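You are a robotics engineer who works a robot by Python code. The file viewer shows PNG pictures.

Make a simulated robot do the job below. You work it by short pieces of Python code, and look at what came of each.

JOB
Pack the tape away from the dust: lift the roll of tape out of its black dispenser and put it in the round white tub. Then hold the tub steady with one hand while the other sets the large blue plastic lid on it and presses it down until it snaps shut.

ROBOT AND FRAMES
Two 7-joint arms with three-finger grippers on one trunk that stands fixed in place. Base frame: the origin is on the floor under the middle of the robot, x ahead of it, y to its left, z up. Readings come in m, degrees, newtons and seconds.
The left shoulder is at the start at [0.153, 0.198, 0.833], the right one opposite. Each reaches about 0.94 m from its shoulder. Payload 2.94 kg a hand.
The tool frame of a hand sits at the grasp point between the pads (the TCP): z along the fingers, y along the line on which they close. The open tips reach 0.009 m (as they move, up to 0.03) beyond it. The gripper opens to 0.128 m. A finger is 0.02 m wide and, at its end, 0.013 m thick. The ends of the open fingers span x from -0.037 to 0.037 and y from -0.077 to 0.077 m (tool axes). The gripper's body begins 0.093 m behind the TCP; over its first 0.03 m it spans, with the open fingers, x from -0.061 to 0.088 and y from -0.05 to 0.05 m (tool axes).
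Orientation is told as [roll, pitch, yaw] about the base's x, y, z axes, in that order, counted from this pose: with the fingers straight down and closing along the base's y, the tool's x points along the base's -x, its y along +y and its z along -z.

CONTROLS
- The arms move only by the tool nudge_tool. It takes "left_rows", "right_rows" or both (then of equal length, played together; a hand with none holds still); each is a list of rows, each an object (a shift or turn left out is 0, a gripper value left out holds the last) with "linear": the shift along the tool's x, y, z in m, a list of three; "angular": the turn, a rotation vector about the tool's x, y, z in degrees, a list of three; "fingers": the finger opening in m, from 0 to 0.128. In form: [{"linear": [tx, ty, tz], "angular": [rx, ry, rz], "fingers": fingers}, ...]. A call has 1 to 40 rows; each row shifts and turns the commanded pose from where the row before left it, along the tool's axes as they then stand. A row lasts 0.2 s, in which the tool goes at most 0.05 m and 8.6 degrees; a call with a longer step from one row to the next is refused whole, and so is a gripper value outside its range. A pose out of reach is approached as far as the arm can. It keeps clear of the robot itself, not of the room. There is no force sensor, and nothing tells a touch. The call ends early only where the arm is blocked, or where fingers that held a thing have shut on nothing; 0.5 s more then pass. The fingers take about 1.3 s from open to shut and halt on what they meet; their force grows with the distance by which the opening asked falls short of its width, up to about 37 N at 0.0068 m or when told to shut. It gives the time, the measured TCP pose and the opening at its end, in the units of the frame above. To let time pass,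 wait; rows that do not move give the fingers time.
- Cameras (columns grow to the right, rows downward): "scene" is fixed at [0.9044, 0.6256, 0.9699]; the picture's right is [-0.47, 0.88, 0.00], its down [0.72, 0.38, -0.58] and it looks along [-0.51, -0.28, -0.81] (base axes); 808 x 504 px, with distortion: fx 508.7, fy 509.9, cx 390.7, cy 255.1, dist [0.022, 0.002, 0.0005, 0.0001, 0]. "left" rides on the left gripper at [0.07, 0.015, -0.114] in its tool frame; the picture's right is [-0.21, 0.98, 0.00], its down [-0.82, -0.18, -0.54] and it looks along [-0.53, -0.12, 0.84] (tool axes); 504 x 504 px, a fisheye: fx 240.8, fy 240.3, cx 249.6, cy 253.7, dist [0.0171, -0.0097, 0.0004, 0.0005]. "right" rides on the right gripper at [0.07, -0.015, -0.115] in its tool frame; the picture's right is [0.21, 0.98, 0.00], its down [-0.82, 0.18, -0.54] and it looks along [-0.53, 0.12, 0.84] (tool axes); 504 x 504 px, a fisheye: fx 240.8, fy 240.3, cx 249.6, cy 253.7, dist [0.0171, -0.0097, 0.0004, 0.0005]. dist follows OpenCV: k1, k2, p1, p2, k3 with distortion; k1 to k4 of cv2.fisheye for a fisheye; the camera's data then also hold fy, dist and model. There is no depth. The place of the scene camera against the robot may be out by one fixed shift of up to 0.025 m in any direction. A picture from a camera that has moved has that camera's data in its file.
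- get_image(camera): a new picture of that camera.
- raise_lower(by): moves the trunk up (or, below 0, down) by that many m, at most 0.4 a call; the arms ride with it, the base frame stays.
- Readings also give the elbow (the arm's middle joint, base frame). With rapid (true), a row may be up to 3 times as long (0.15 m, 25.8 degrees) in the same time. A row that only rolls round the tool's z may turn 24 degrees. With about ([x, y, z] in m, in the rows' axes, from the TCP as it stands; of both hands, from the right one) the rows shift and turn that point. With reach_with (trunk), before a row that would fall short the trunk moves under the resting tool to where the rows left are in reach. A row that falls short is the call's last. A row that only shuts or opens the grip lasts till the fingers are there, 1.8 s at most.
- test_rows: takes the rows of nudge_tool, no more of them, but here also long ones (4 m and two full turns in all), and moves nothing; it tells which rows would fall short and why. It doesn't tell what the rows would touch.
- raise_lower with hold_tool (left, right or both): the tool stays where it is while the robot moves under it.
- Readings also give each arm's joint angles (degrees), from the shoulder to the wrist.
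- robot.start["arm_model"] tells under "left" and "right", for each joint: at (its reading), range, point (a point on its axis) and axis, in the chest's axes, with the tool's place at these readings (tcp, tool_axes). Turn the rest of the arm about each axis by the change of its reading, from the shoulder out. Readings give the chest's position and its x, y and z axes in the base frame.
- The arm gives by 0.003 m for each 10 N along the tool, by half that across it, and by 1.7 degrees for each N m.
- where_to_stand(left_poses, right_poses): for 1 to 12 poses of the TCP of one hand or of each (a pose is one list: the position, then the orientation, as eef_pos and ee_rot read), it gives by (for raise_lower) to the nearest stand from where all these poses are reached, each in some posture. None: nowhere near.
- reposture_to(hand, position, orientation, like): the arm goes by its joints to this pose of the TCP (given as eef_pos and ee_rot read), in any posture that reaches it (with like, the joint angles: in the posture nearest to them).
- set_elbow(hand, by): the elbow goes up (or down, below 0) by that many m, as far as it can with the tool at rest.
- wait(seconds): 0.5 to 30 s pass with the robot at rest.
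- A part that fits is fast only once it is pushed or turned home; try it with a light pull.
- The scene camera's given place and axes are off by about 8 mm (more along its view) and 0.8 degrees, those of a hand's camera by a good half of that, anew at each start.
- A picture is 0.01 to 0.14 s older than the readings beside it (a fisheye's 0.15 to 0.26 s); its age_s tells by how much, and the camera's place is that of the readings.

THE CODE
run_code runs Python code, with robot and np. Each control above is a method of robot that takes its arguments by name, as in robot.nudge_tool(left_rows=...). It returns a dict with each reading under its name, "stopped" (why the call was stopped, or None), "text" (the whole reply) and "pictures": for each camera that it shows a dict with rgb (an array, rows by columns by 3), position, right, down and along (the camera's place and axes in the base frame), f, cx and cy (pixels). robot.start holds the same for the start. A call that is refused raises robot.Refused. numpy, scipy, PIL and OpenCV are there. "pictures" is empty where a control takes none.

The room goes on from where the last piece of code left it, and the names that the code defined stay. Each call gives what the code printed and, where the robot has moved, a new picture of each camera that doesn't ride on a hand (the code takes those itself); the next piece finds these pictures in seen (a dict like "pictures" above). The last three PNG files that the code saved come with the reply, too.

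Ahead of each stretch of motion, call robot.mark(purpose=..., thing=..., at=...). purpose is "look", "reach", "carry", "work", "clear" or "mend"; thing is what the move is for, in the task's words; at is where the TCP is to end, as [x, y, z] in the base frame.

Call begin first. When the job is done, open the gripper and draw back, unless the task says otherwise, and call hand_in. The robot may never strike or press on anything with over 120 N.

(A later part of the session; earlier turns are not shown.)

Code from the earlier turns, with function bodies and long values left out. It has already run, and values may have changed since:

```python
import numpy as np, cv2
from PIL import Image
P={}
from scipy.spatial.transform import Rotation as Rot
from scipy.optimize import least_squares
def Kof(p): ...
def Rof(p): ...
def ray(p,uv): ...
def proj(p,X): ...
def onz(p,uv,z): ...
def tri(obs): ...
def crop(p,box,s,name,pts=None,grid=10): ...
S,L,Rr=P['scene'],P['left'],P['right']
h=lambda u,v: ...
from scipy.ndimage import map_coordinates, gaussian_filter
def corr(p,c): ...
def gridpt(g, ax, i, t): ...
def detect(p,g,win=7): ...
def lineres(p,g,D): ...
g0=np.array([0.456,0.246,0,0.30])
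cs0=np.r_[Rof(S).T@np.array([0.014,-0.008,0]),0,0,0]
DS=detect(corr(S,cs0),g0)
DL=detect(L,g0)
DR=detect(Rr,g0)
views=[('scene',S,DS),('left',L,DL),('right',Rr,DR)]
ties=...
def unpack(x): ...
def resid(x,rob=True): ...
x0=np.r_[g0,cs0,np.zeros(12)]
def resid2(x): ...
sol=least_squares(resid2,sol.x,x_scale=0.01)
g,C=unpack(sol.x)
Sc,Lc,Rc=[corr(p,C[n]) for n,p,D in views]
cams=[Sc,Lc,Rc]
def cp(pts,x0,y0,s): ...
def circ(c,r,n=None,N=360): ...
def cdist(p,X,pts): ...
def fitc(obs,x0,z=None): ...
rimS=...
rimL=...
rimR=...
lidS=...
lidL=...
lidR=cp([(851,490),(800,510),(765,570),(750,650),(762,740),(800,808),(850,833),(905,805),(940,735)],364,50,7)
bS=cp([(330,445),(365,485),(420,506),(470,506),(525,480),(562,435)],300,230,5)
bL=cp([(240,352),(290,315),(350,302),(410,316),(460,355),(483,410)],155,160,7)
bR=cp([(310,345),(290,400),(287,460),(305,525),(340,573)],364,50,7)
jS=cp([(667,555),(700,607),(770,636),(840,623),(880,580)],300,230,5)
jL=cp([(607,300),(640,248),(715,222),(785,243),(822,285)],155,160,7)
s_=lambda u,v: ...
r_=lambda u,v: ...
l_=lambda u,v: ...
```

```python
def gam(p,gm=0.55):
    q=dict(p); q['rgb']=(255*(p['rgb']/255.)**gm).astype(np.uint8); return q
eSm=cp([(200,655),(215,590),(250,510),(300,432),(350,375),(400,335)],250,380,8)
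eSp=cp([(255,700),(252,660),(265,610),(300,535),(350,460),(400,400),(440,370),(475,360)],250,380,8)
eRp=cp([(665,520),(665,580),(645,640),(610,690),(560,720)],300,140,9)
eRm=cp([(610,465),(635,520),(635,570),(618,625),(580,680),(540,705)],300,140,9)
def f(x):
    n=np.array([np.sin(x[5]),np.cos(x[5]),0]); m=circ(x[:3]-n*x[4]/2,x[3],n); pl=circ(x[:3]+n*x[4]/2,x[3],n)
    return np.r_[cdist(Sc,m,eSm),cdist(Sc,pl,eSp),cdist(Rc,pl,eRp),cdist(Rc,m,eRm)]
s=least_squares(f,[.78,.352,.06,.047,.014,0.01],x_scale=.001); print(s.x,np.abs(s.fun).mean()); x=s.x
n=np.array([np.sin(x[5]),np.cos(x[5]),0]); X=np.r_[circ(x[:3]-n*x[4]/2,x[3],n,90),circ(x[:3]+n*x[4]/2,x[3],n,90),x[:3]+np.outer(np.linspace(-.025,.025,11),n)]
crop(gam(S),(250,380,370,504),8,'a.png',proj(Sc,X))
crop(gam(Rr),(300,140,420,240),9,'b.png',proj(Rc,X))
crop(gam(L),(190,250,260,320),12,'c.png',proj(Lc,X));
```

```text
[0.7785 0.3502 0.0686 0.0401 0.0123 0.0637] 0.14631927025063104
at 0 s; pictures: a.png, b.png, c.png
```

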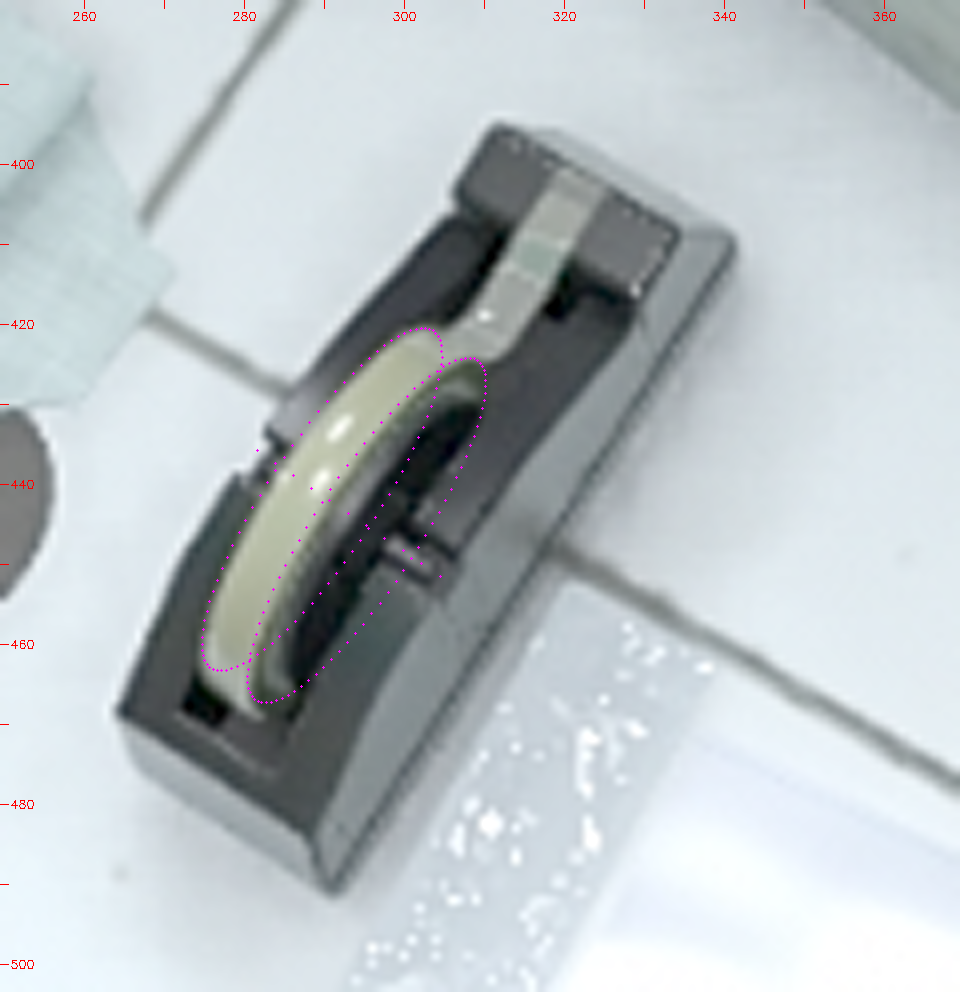

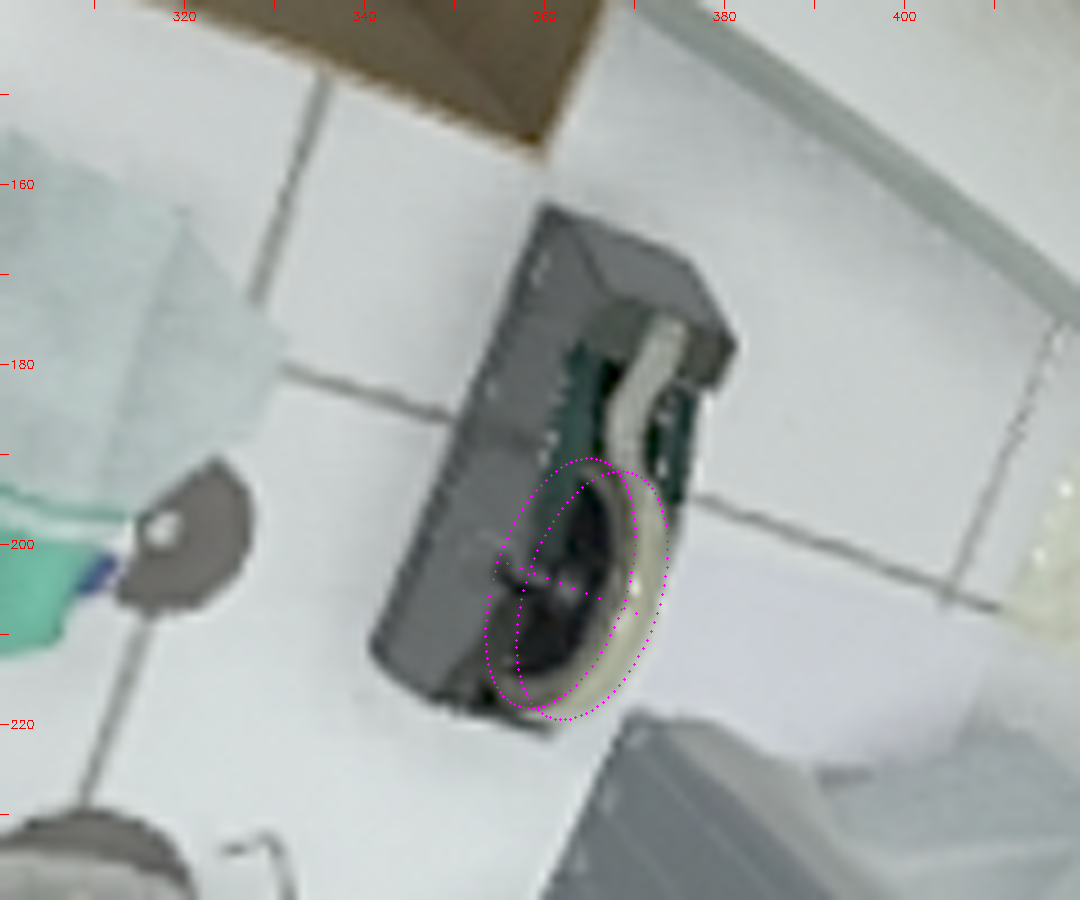

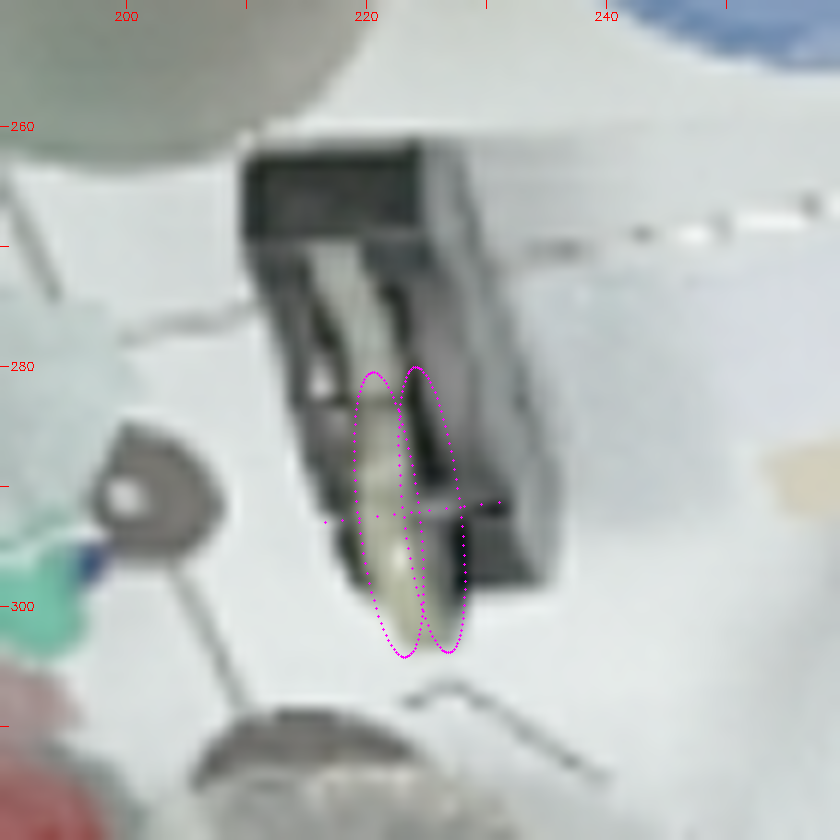

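```python
R0=np.diag([-1.,1,-1])
def Rt(rpy): return Rot.from_euler('xyz',rpy,degrees=True).as_matrix()@R0
def rpy_of(R): return Rot.from_matrix(R@R0.T).as_euler('xyz',degrees=True)
print(Rt([0,-30,0]))
for pit in [0,-10,-20,-25,-30,-35,-40,-50]:
    r=robot.where_to_stand(left_poses=[[0.779+0.04*np.sin(np.radians(pit)),0.351,0.066+0.04*np.cos(np.radians(pit)),0,pit,0]])
    print(pit,r['text'])
```

```text
[[-0.866  0.     0.5  ]
 [ 0.     1.     0.   ]
 [-0.5    0.    -0.866]]
0 by: None
-10 by: None
-20 by: None
-25 by: None
-30 by: None
-35 by: None
-40 by: None
-50 by: None
at 0 s; pictures: scene
```

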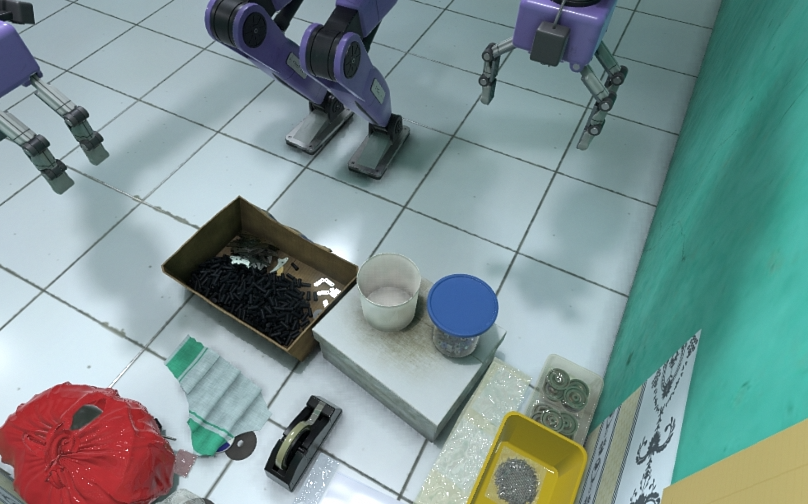

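```python
import time
def ws(hand,pose):
    r=robot.where_to_stand(**{hand+'_poses':[list(map(float,pose))]}); return r.get('by')
t0=time.time()
for pit in [0,-20,-30,-40,-50]:
    out=[]
    for d in [0.045,0.05,0.06,0.07,0.09,0.12,0.16]:
        out.append((d,ws('left',[0.779+d*np.sin(np.radians(pit)),0.351,0.066+d*np.cos(np.radians(pit)),0,pit,0])))
    print(pit,out,time.time()-t0)
AM=robot.start['arm_model']
for hnd in AM:
    p=np.array(AM[hnd]['point']); print(np.linalg.norm(np.diff(np.r_[p,[AM[hnd]['tcp']]],axis=0),axis=1))
```

```text
0 [(0.045, None), (0.05, None), (0.06, None), (0.07, None), (0.09, None), (0.12, None), (0.16, None)] 0.36969542503356934
-20 [(0.045, None), (0.05, None), (0.06, None), (0.07, None), (0.09, None), (0.12, None), (0.16, 0.0)] 0.749293327331543
-30 [(0.045, None), (0.05, None), (0.06, None), (0.07, None), (0.09, None), (0.12, 0.0), (0.16, 0.0)] 1.1385209560394287
-40 [(0.045, None), (0.05, None), (0.06, None), (0.07, None), (0.09, None), (0.12, 0.0), (0.16, 0.0)] 1.5296411514282227
-50 [(0.045, None), (0.05, None), (0.06, None), (0.07, None), (0.09, None), (0.12, 0.0), (0.16, 0.0)] 1.911513090133667
[0.073  0.1092 0.2568 0.112  0.2285 0.0551 0.183 ]
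[0.073  0.1092 0.2567 0.112  0.2285 0.0551 0.183 ]
at 0 s; pictures: scene
```

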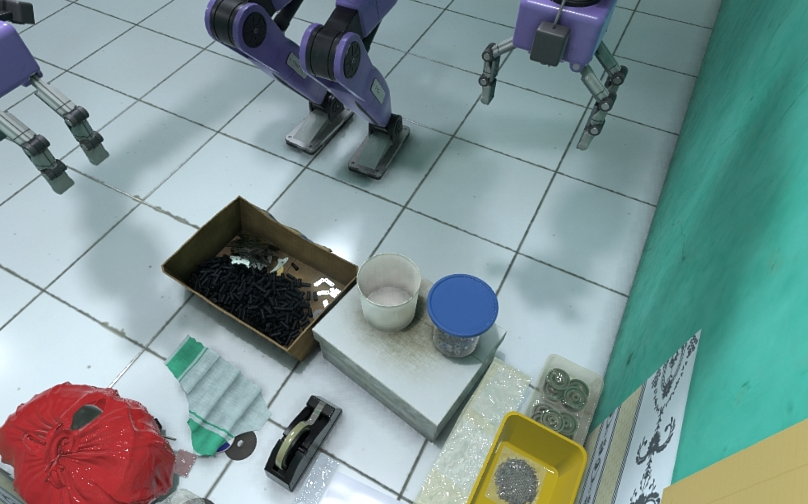

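```python
ST=robot.start
def fk(hand,q,st=None,chest=None):
    m=AM[hand]; T=np.eye(4); pts=[]
    for i in range(7):
        p=np.array(m['point'][i]); a=np.array(m['axis'][i]); a/=np.linalg.norm(a)
        pts.append(T[:3,:3]@p+T[:3,3])
        R=cv2.Rodrigues(a*np.radians(q[i]-m['at'][i]))[0]; A=np.eye(4);A[:3,:3]=R;A[:3,3]=p-R@p; T=T@A
    tcp=T[:3,:3]@np.array(m['tcp'])+T[:3,3]; Rtool=T[:3,:3]@np.array(m['tool_axes']).T
    if chest is None:
        st=st or ST; cp_=np.array(st['chest position']); cR=np.array(st['chest axes']).T
    else: cp_,cR=chest
    return cR@tcp+cp_,cR@Rtool,np.array(pts)@cR.T+cp_
print(fk('left',ST['left_joint angles']))
def row(p0,Ra,p1,Rb):
    return {'linear':(Ra.T@(np.array(p1)-p0)).tolist(),'angular':Rot.from_matrix(Ra.T@Rb).as_rotvec(degrees=True).tolist()}
p0=np.array(ST['left_eef_pos']);Ra=Rt(ST['left_ee_rot'])
for pit in [-20,-30,-40]:
    ps=[np.array([0.779+d*np.sin(np.radians(pit)),0.351,0.066+d*np.cos(np.radians(pit))]) for d in (0.2,0.12,0.09,0.07,0.045)]
    Rb=Rt([0,pit,0]); rows=[row(p0,Ra,ps[0],Rb)]+[row(a,Rb,b,Rb) for a,b in zip(ps,ps[1:])]
    print(pit,robot.test_rows(left_rows=rows)['text'])
```

```text
(array([0.3439, 0.5339, 0.5411]), array([[-1.    ,  0.0002, -0.0012],
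       [ 0.0002,  1.    , -0.0006],
       [ 0.0012, -0.0007, -1.    ]]), array([[0.1583, 0.1248, 0.8245],
       [0.154 , 0.1973, 0.8314],
       [0.1017, 0.2927, 0.8219],
       [0.0072, 0.5301, 0.7965],
       [0.1166, 0.5524, 0.7882],
       [0.3442, 0.534 , 0.7792],
       [0.3442, 0.534 , 0.7241]]))
-20 left hand would fall short: row 5 (row 5: the arm is stretched; short by 0.011 m and 0.0 degrees; the last pose is in reach with the trunk moved by -0.05 m; with reach_with the robot looks for a place from which the rows are in reach)
-30 every row is in reach
-40 every row is in reach
at 0 s; pictures: scene
```

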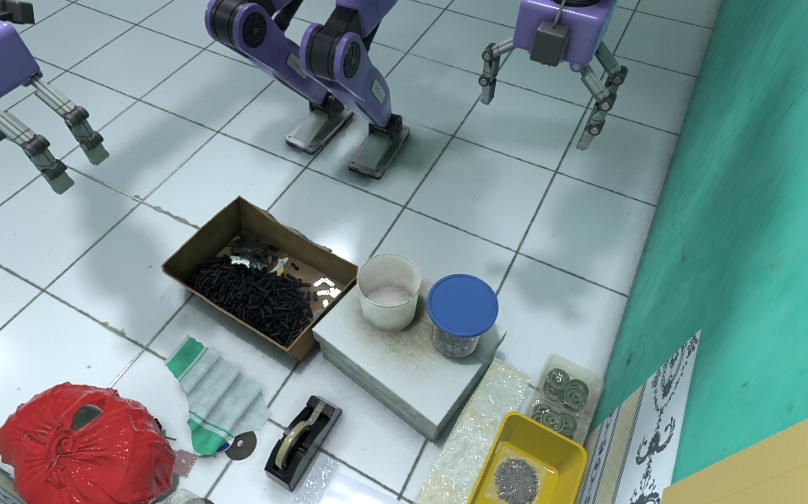

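```python
p0=np.array(ST['right_eef_pos']);Ra=Rt(ST['right_ee_rot'])
for dn in [20,30]:
  for yaw in [50,62]:
    Rb=Rt([0,-(90-dn),yaw]); pg=np.array([0.493,0.386,0.172]); ps=[pg-Rb[:,2]*0.12,pg]
    rows=[row(p0,Ra,ps[0],Rb),row(ps[0],Rb,ps[1],Rb)]
    print(dn,yaw,robot.test_rows(right_rows=rows)['text'])
print('box c1',tri([(Sc,h(478,393)),(Lc,h(134,455)),(Rc,h(498,22))]))
print('box c2',tri([(Sc,h(323,535)),(Lc,h(192,574)),(Rc,h(436,212))]))
print('box c3',tri([(Sc,h(716,534)),(Lc,h(330,391)),(Rc,h(777,159))]))
print('box c4',tri([(Sc,h(575,702)),(Lc,h(367,558)),(Rc,h(720,315))]))
crop(gam(S,0.7),(460,0,640,160),6,'a.png');
crop(gam(S,0.7),(0,0,130,200),5,'b.png');
```

```text
20 50 right hand would fall short: row 1, 2 (row 1: the arm would meet the robot's body; short by 0.24 m and 39.0 degrees; no clear posture reaches the last pose from here; with reach_with the robot looks for a place from which the rows are in reach)
20 62 right hand would fall short: row 1, 2 (row 1: joint 5 at its end (1 is at the shoulder); short by 0.232 m and 42.0 degrees; the last pose is in reach with the trunk moved by -0.05 m; with reach_with the robot looks for a place from which the rows are in reach)
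30 50 right hand would fall short: row 1, 2 (row 1: the arm would meet the robot's body; short by 0.189 m and 29.0 degrees; another posture of the arm reaches the last pose; with reach_with the robot looks for a place from which the rows are in reach)
30 62 right hand would fall short: row 1, 2 (row 1: joint 5 at its end (1 is at the shoulder); short by 0.185 m and 32.0 degrees; another posture of the arm reaches the last pose; with reach_with the robot looks for a place from which the rows are in reach)
box c1 (array([ 0.3961, -0.0505,  0.1211]), [array([0.3, 0.2]), array([-0.1,  0.1]), array([-0.2, -0. ])])
box c2 (array([ 0.6251, -0.0667,  0.127 ]), [array([-0.5, -1. ]), array([ 0.5, -0.2]), array([-0.1,  0.2])])
box c3 (array([0.424 , 0.2872, 0.0897]), [array([5.5, 5.3]), array([-1.1,  5.7]), array([-1.2, -6.7])])
box c4 (array([0.6564, 0.2637, 0.1228]), [array([0.1, 0. ]), array([-0.1, -0. ]), array([0. , 0.1])])
at 0 s; pictures: scene, a.png, b.png
```

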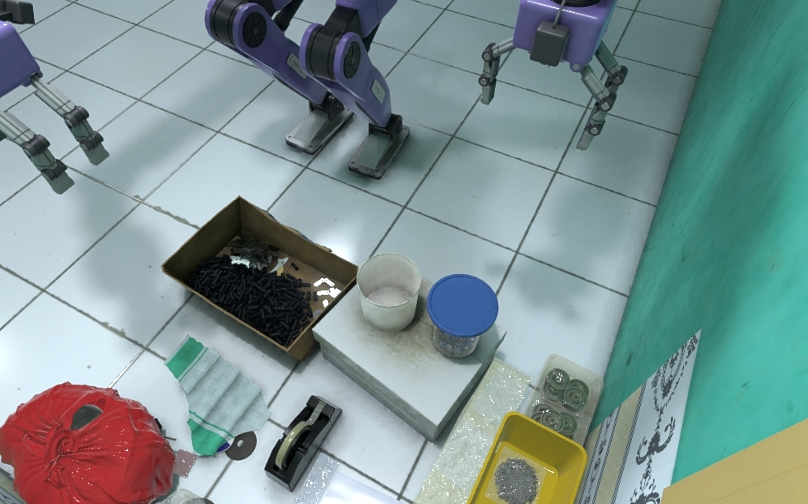

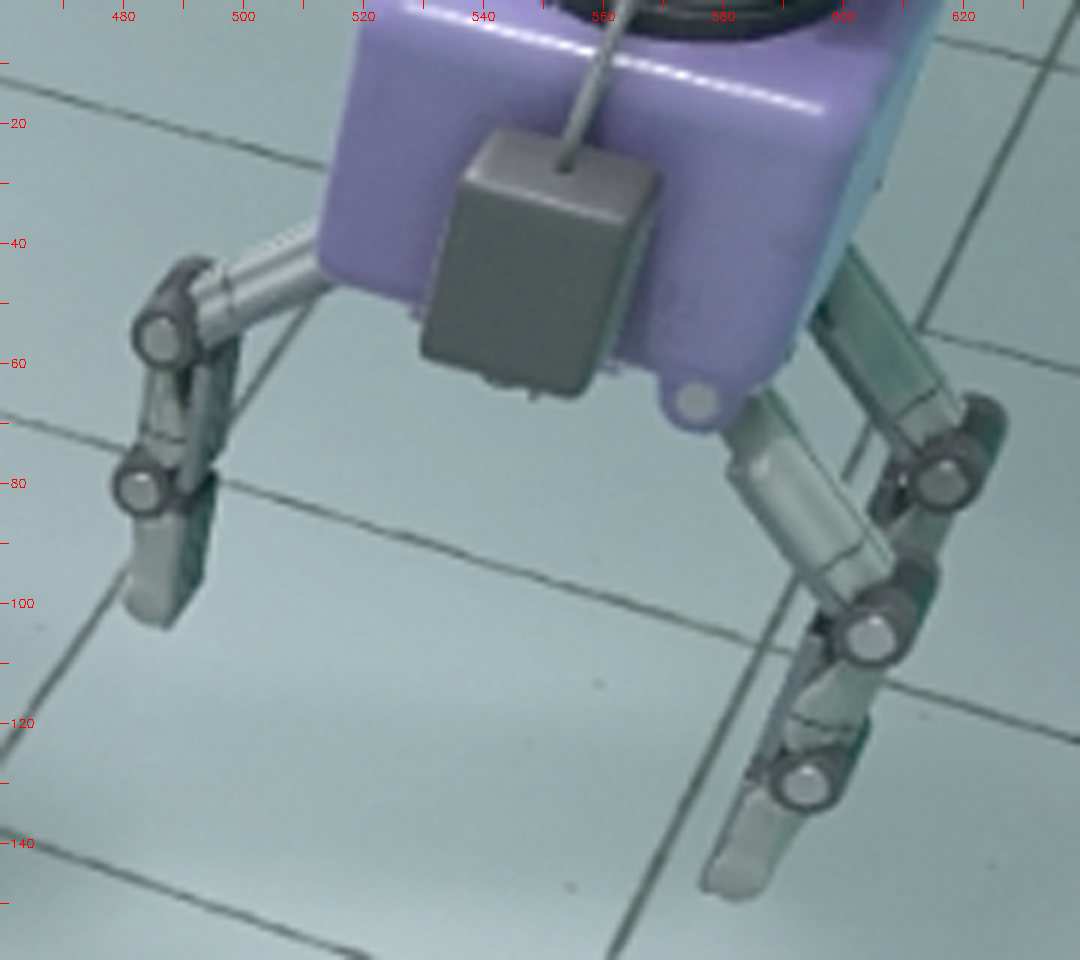

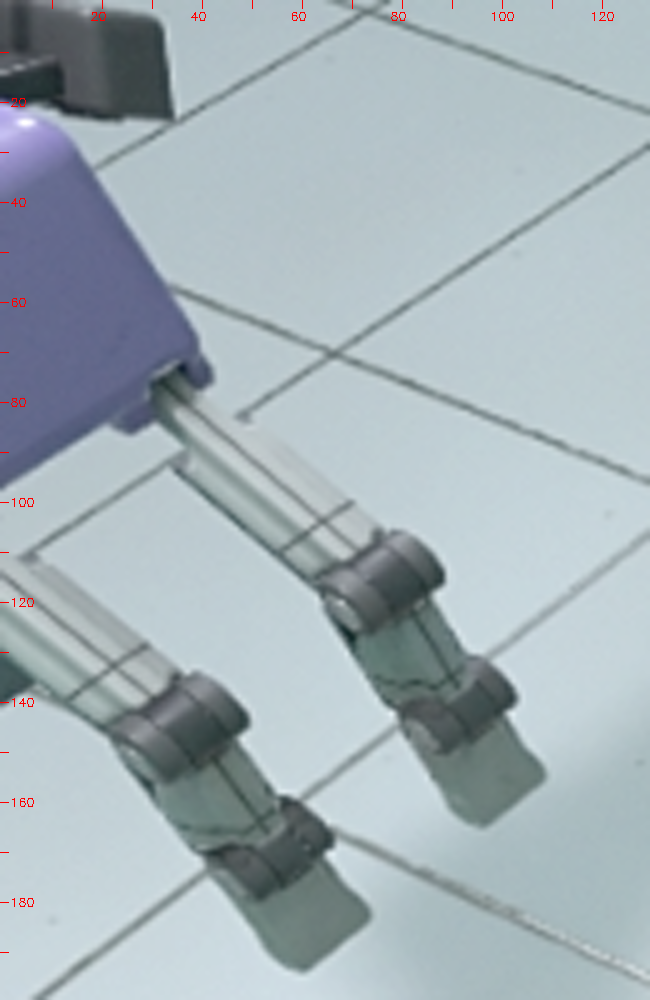

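```python
robot.mark(purpose='reach',thing='roll of tape',at=[0.765,0.351,0.108])
ST=robot.raise_lower(by=-0.05); print(ST['text'])
def snap(c):
    return robot.get_image(camera=c)['pictures'][c]
L1=snap('left');R1=snap('right');S1=snap('scene')
p0=np.array(ST['left_eef_pos']);Ra=Rt(ST['left_ee_rot'])
for pit in [-5,-10,-15,-20,-25]:
    pg=np.array([0.779+0.044*np.sin(np.radians(pit)),0.351,0.066+0.044*np.cos(np.radians(pit))])
    ps=[pg+[-.1,0,.25],pg+[-.02,0,.07],pg]
    Rb=Rt([0,pit,-1.2]); rows=[row(p0,Ra,ps[0],Rb)]+[row(a,Rb,b,Rb) for a,b in zip(ps,ps[1:])]
    print(pit,robot.test_rows(left_rows=rows)['text'])
print(fk('left',ST['left_joint angles']))
```

```text
clock: 1.2
left_eef_pos: [0.3433, 0.534, 0.4929]
left_ee_rot: [0.0, 0.0, 0.1]
left_opening: 0.1281
left_joint angles: [-21.0, 60.9, 59.9, 123.4, 80.6, -87.0, 3.8]
left_elbow: [0.0078, 0.5263, 0.752]
right_eef_pos: [0.7034, 0.0171, 0.4914]
right_ee_rot: [0.0, 0.0, 0.0]
right_opening: 0.1279
right_joint angles: [115.9, 44.9, -63.0, 88.0, -104.6, 94.8, -113.2]
right_elbow: [0.5445, -0.2798, 0.7105]
trunk travel left (down, up): [-0.001, 0.546]
chest position: [0.1522, -0.0011, 0.8046]
chest axes: [[0.675, 0.0, -0.7379], [0.0, 1.0, 0.0001], [0.7379, 0.0, 0.675]]
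-5 left hand would fall short: row 3 (row 3: the arm is stretched; short by 0.033 m and 0.0 degrees; no clear posture reaches the last pose from here; with reach_with the robot looks for a place from which the rows are in reach)
-10 left hand would fall short: row 3 (row 3: the arm is stretched; short by 0.009 m and 0.0 degrees; no clear posture reaches the last pose from here; with reach_with the robot looks for a place from which the rows are in reach)
-15 every row is in reach
-20 every row is in reach
-25 every row is in reach
(array([0.3427, 0.5332, 0.4924]), array([[-1.0001,  0.0018, -0.0017],
       [ 0.0018,  1.    ,  0.0003],
       [ 0.0017,  0.0004, -1.0001]]), array([[0.1657, 0.1245, 0.7899],
       [0.1615, 0.197 , 0.7965],
       [0.1069, 0.2909, 0.7849],
       [0.0065, 0.5252, 0.7537],
       [0.1155, 0.5487, 0.7427],
       [0.3431, 0.5332, 0.7304],
       [0.3431, 0.5332, 0.6754]]))
at 1 s; pictures: scene
```

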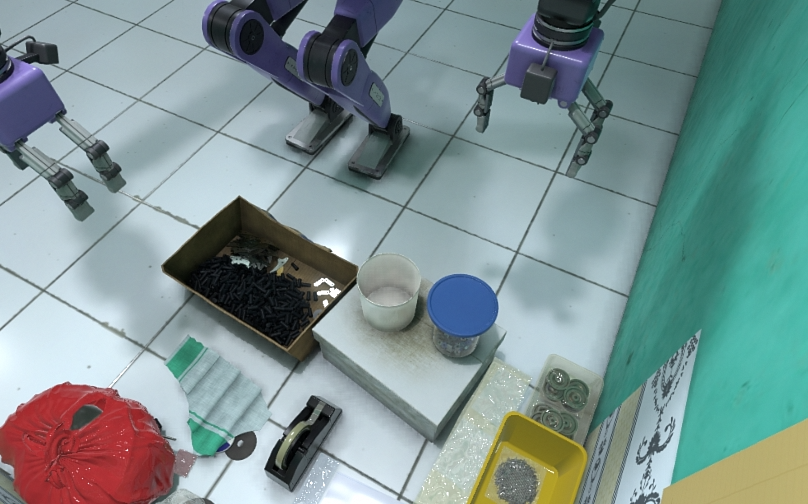

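```python
from scipy.interpolate import CubicSpline, PchipInterpolator
from scipy.spatial.transform import RotationSpline, Slerp
def pose(hand,st=None):
    st=st or ST; return np.array(st[hand+'_eef_pos'],float),Rt(st[hand+'_ee_rot'])
def curve(wps):
    Pp=np.array([w[0] for w in wps],float); Rs=Rot.from_matrix([w[1] for w in wps])
    d=[max(np.linalg.norm(Pp[i+1]-Pp[i])/0.05,np.degrees((Rs[i].inv()*Rs[i+1]).magnitude())/8.6,1e-3) for i in range(len(Pp)-1)]
    u=np.r_[0,np.cumsum(d)]; uu=np.linspace(0,u[-1],600)
    pp=PchipInterpolator(u,Pp)(uu); rv=PchipInterpolator(u,(Rs[0].inv()*Rs).as_rotvec())(uu); rr=Rs[0]*Rot.from_rotvec(rv)
    ds=np.maximum(np.linalg.norm(np.diff(pp,axis=0),axis=1)/0.05,np.degrees((rr[:-1].inv()*rr[1:]).magnitude())/8.6)+1e-9
    return np.r_[0,np.cumsum(ds)],pp,rr
def prof(n,ramp=3):
    k=np.arange(n)+0.5; v=np.minimum(1,np.minimum(k,n-k)/ramp+0.12); return np.r_[0,np.cumsum(v)]/v.sum()
def nrows(wps,speed=0.85):
    s,_,_=curve(wps)
    for n in range(1,80):
        if np.diff(prof(n)).max()*s[-1]<=speed: return n
def mkrows(wps,n=None,speed=0.85,fing=None):
    s,pp,rr=curve(wps); n=n or nrows(wps,speed); t=np.clip(prof(n)*s[-1],0,s[-1])
    ps=np.stack([np.interp(t,s,pp[:,i]) for i in range(3)],1); Rs=Slerp(s,rr)(t).as_matrix()
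    rows=[row(ps[i],Rs[i],ps[i+1],Rs[i+1]) for i in range(n)]
    for frac,v in (fing or []): rows[min(n-1,int(frac*n))]['fingers']=v
    return rows,ps,Rs
def show(st):
    print('stopped',st['stopped'],'t',st['clock'],'chest',st['chest position'])
    for hd in('left','right'): print(hd,st[hd+'_eef_pos'],st[hd+'_ee_rot'],st[hd+'_opening'],st[hd+'_joint angles'],st[hd+'_elbow'])
Rg=Rt([0,-20,-1.2]); pg=np.array([0.779,0.351,0.066])-0.044*Rg[:,2]
pre=pg-0.065*Rg[:,2]; print(pg,pre)
rows,ps,Rs=mkrows([pose('left'),([0.64,0.375,0.345],Rt([0,-16,-1])),(pre,Rg)],fing=[(0.25,0.046)])
print(len(rows),ps)
t=robot.test_rows(left_rows=rows)['text'];print(t)
if 'every row' in t:
    robot.mark(purpose='reach',thing='roll of tape',at=pg.tolist())
    ST=robot.nudge_tool(left_rows=rows); show(ST); CMD={'left':(pre,Rg)}
    L2=snap('left');R2=snap('right');S2=snap('scene'); ST2=ST
    crop(gam(L2,.75),(0,0,504,504),2,'a.png',grid=0)
```

```text
[0.764  0.3513 0.1073] [0.7417 0.3518 0.1684]
16 [[0.3433 0.534  0.4929]
 [0.3535 0.5275 0.4917]
 [0.3756 0.5136 0.4882]
 [0.4093 0.4927 0.4805]
 [0.4443 0.4713 0.4696]
 [0.4788 0.4509 0.4557]
 [0.5126 0.4317 0.4388]
 [0.5458 0.4141 0.4192]
 [0.5783 0.3984 0.3968]
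 [0.6099 0.3851 0.3719]
 [0.6406 0.3748 0.3444]
 [0.6679 0.3669 0.3131]
 [0.6909 0.3605 0.278 ]
 [0.7108 0.3556 0.2409]
 [0.7275 0.3527 0.2041]
 [0.7374 0.3519 0.1798]
 [0.7417 0.3518 0.1684]]
every row is in reach
stopped None t 4.7 chest [0.1526, -0.0011, 0.8044]
left [0.7413, 0.3537, 0.1686] [0.0, -19.8, -1.3] 0.0457 [66.6, 50.4, -28.6, 61.1, 47.5, -48.5, 15.1] [0.3596, 0.4023, 0.5366]
right [0.7034, 0.0151, 0.4925] [0.0, 0.1, 0.0] 0.1279 [115.8, 44.8, -63.0, 87.9, -104.6, 94.9, -113.2] [0.5417, -0.279, 0.7114]
at 5 s; pictures: scene, a.png
```

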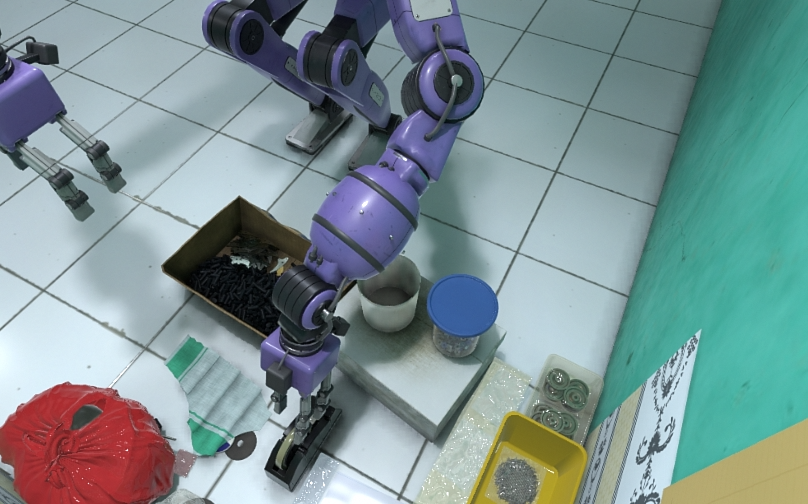

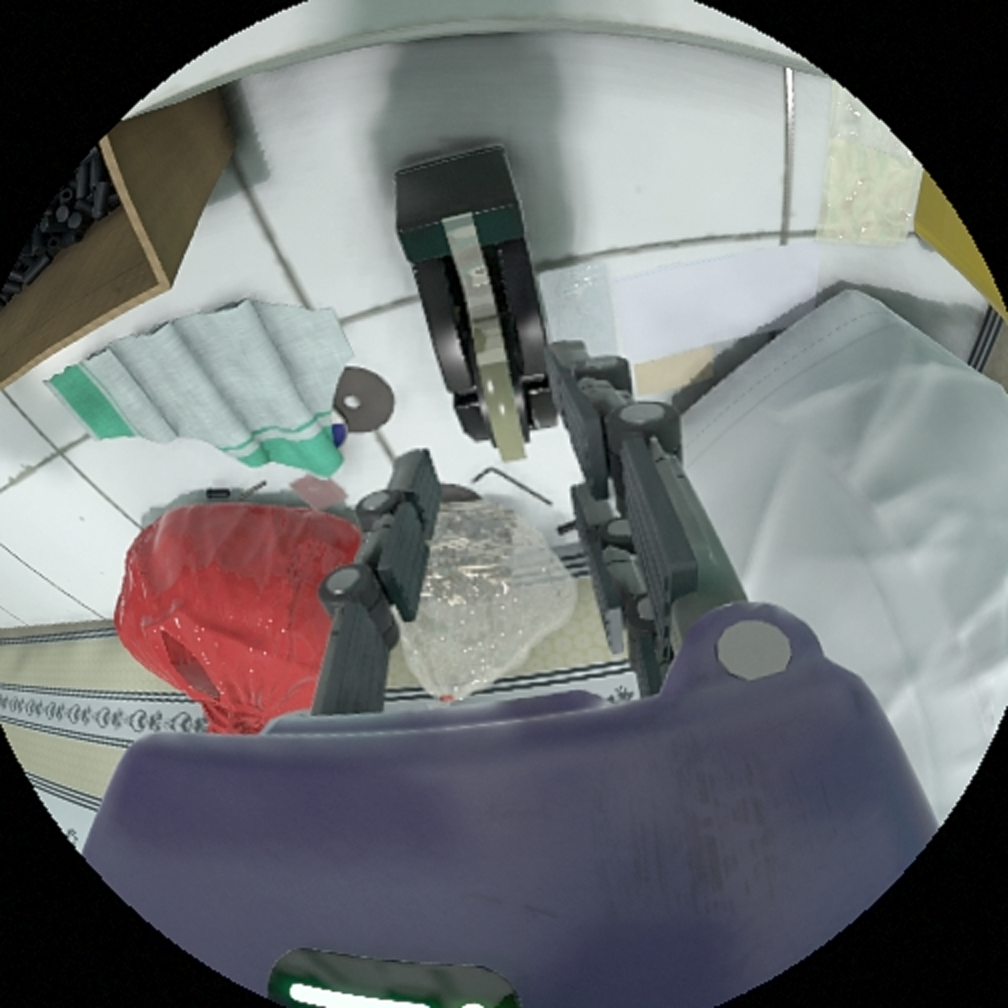

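```python
L2c=corr(L2,C['left'])
n=np.array([np.sin(.021),np.cos(.021),0]); c=np.array([0.779,0.351,0.066])
X=np.r_[circ(c-n*.006,.043,n,90),circ(c+n*.006,.043,n,90),c+np.outer(np.linspace(-.025,.025,11),n)]
def tips(op,z):
    return np.array([[x,-op/2,z] for x in(-.01,.01)]+[[x,op/2,z] for x in(-.037,-.017,.017,.037)])
p,R=pose('left'); T=tips(.0457,.03)@R.T+p
crop(gam(L2,.6),(180,60,340,280),5,'a.png',proj(L2c,np.r_[X,T]))
crop(gam(S2,.6),(250,380,370,504),8,'b.png',proj(Sc,np.r_[X,T]))
crop(gam(R2,.6),(320,120,460,240),8,'c.png',proj(corr(R2,C['right']),np.r_[X,T]));
print(R.T@(L2['position']-p))
```

```text
[ 0.0687  0.0161 -0.1156]
at 5 s; pictures: a.png, b.png, c.png
```

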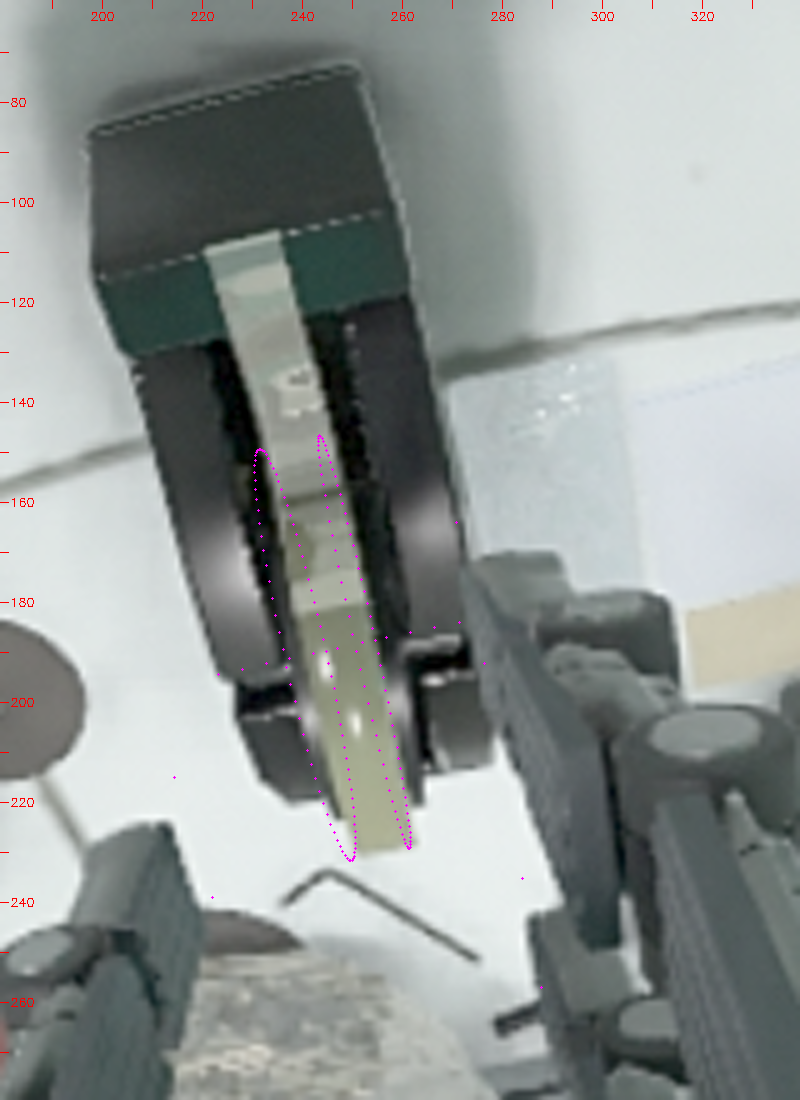

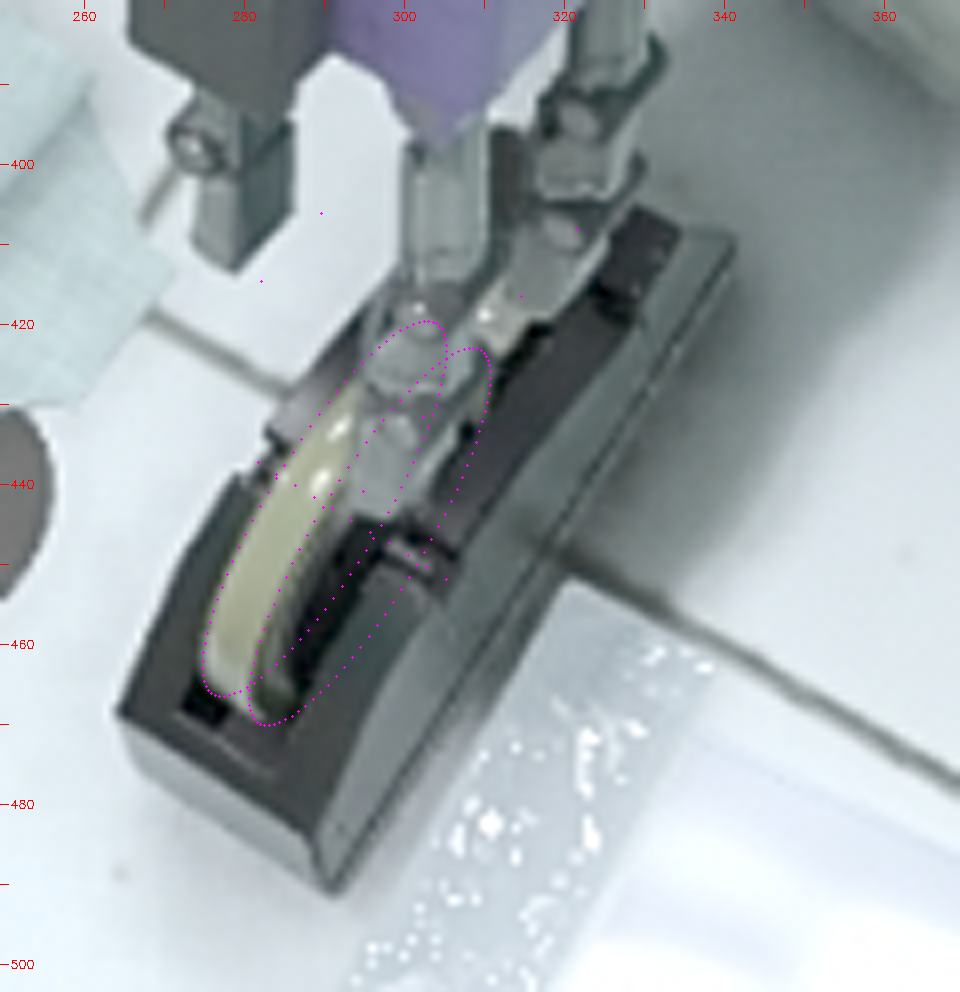

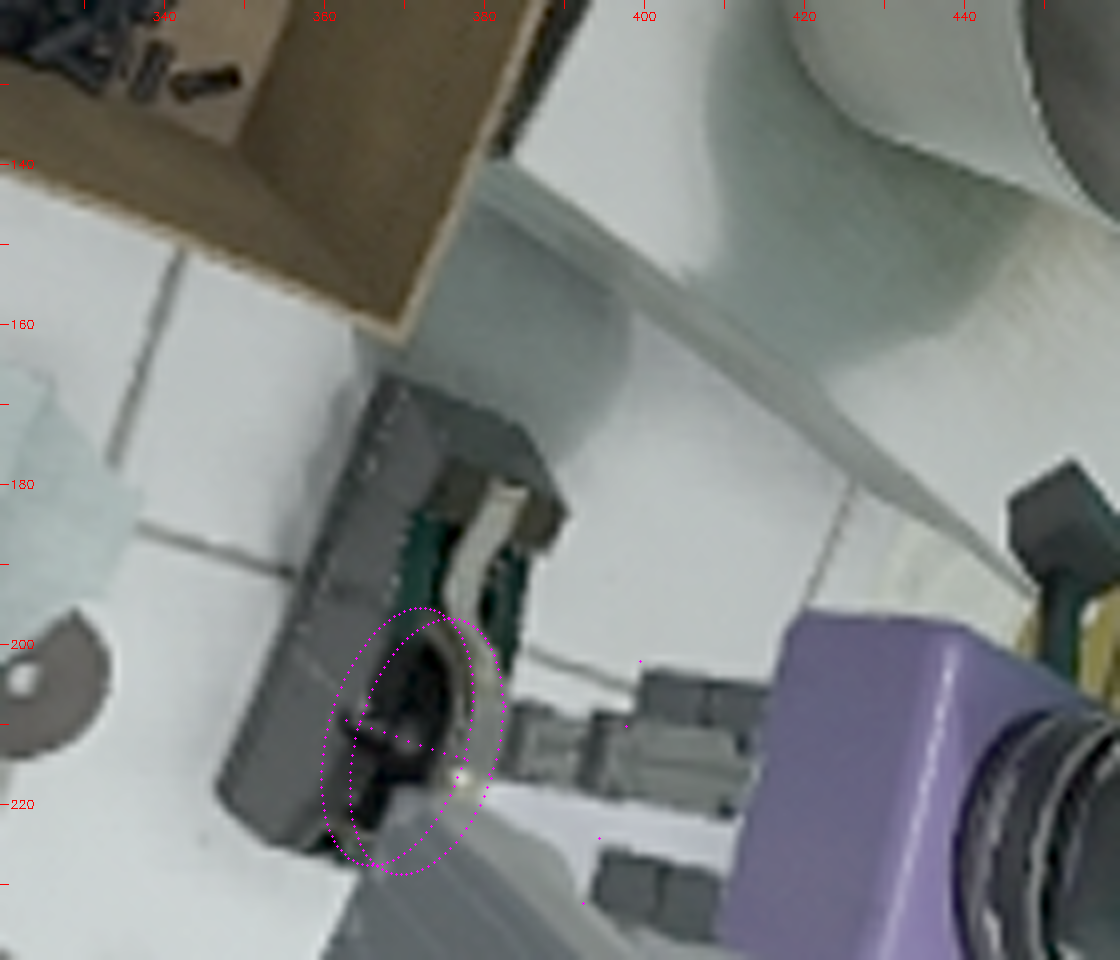

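```python
for hd,pic,nm,box in(('left',L,'a.png',(110,150,400,320)),('right',Rr,'b.png',(90,195,420,365))):
    p,R=pose(hd,robot.start); T=tips(.128,.009)@R.T+p
    uv=proj(corr(pic,C[hd]),T); print(uv)
    crop(gam(pic,.6),box,4,nm,uv)
p,R=pose('left',robot.start); T=tips(.128,.009)@R.T+p
a=crop(gam(S,0.7),(460,60,620,200),5,'c.png',proj(Sc,T))
p,R=pose('right',robot.start); T=tips(.128,.009)@R.T+p
b=crop(gam(S,0.7),(20,70,130,210),5,'c.png',proj(Sc,T)); Image.fromarray(np.hstack([a,b])).save('c.png')
```

```text
[[167.0606 268.1889]
 [155.79   244.7793]
 [349.0199 265.0529]
 [349.2779 241.7006]
 [348.0336 194.779 ]
 [345.8408 163.1976]]
[[141.1588 242.3986]
 [140.5717 211.7265]
 [328.0375 306.9495]
 [339.6813 285.7597]
 [361.4789 242.3657]
 [374.8806 212.6226]]
at 5 s; pictures: a.png, b.png, c.png
```

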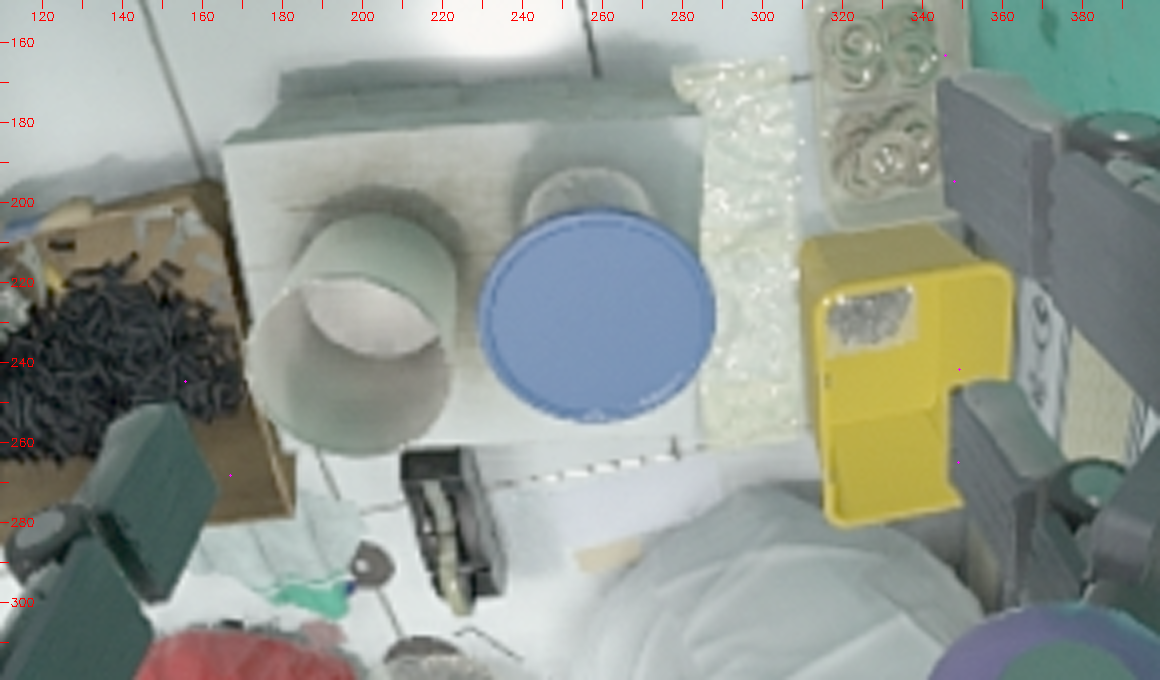

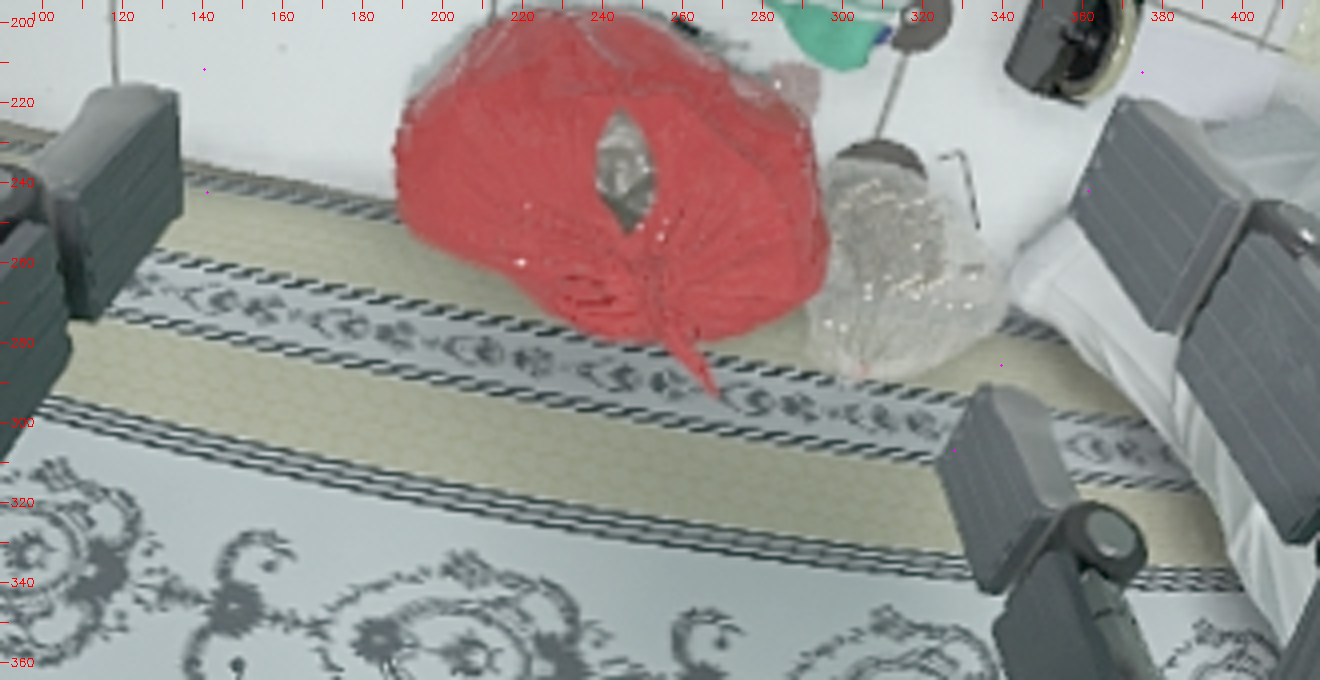

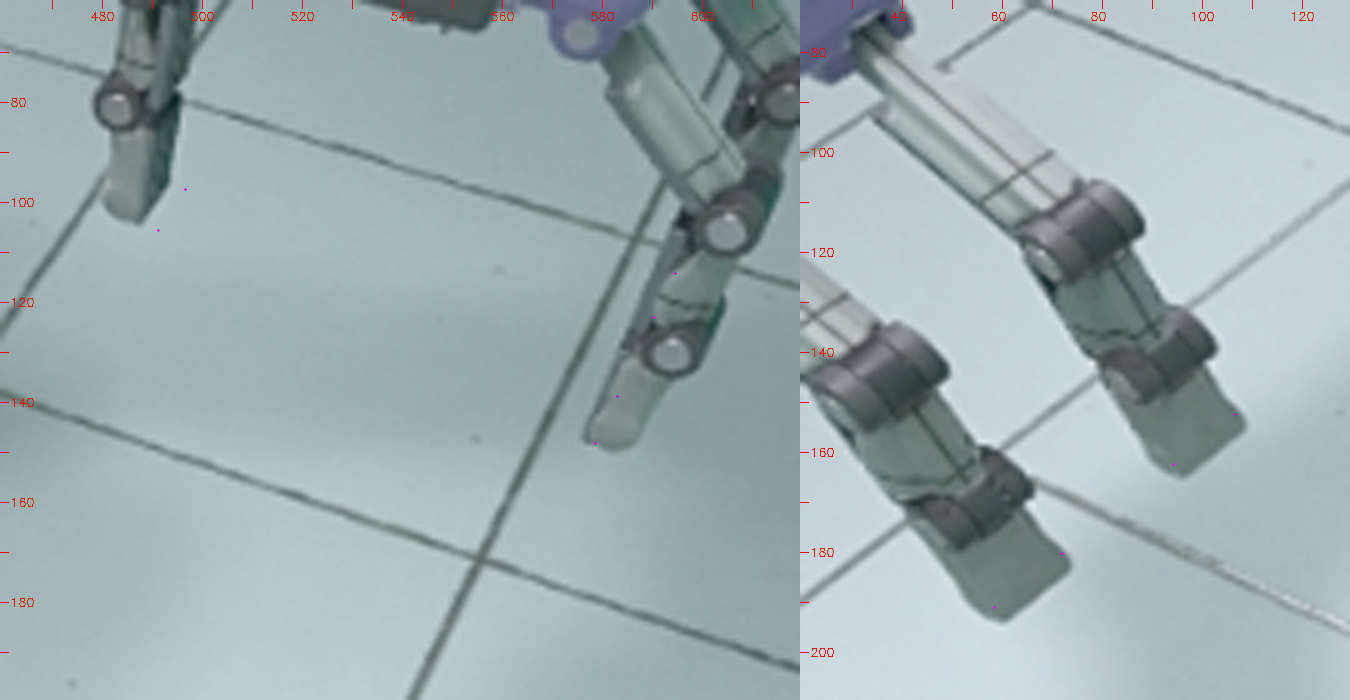

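```python
r=robot.get_image(camera='left'); print(r['text']); print({k:v for k,v in r['pictures']['left'].items() if k in('position','right','down','along')})
print(L2['position'],L1['position'],L['position']); print(R2['position'],R1['position'],Rr['position']); print(R2['along'],R1['along'],Rr['along'])
print(fk('left',ST['left_joint angles'])[0],fk('right',ST['right_joint angles'])[0])
```

```text
taken
{'position': array([0.6379, 0.3722, 0.2541]), 'right': array([0.2242, 0.9719, 0.0718]), 'down': array([ 0.5852, -0.1932,  0.7876]), 'along': array([ 0.7793, -0.1347, -0.6121])}
[0.6379 0.3722 0.2541] [0.2731 0.5503 0.608 ] [0.2736 0.5496 0.6566]
[0.6336 0.0018 0.6055] [0.6328 0.0005 0.6065] [0.6337 0.0007 0.656 ]
[ 0.5299  0.1154 -0.8402] [ 0.5293  0.1166 -0.8404] [ 0.5296  0.1158 -0.8403]
[0.742  0.3528 0.168 ] [0.7041 0.0149 0.4904]
at 5 s; pictures: none, as the robot has not moved
```

```python
crop(gam(L,.6),(70,160,470,370),4,'a.png');crop(gam(Rr,.6),(15,210,495,440),3.5,'b.png');crop(gam(L2,.6),(150,160,410,350),5,'c.png');
```

```text
at 5 s; pictures: a.png, b.png, c.png
```

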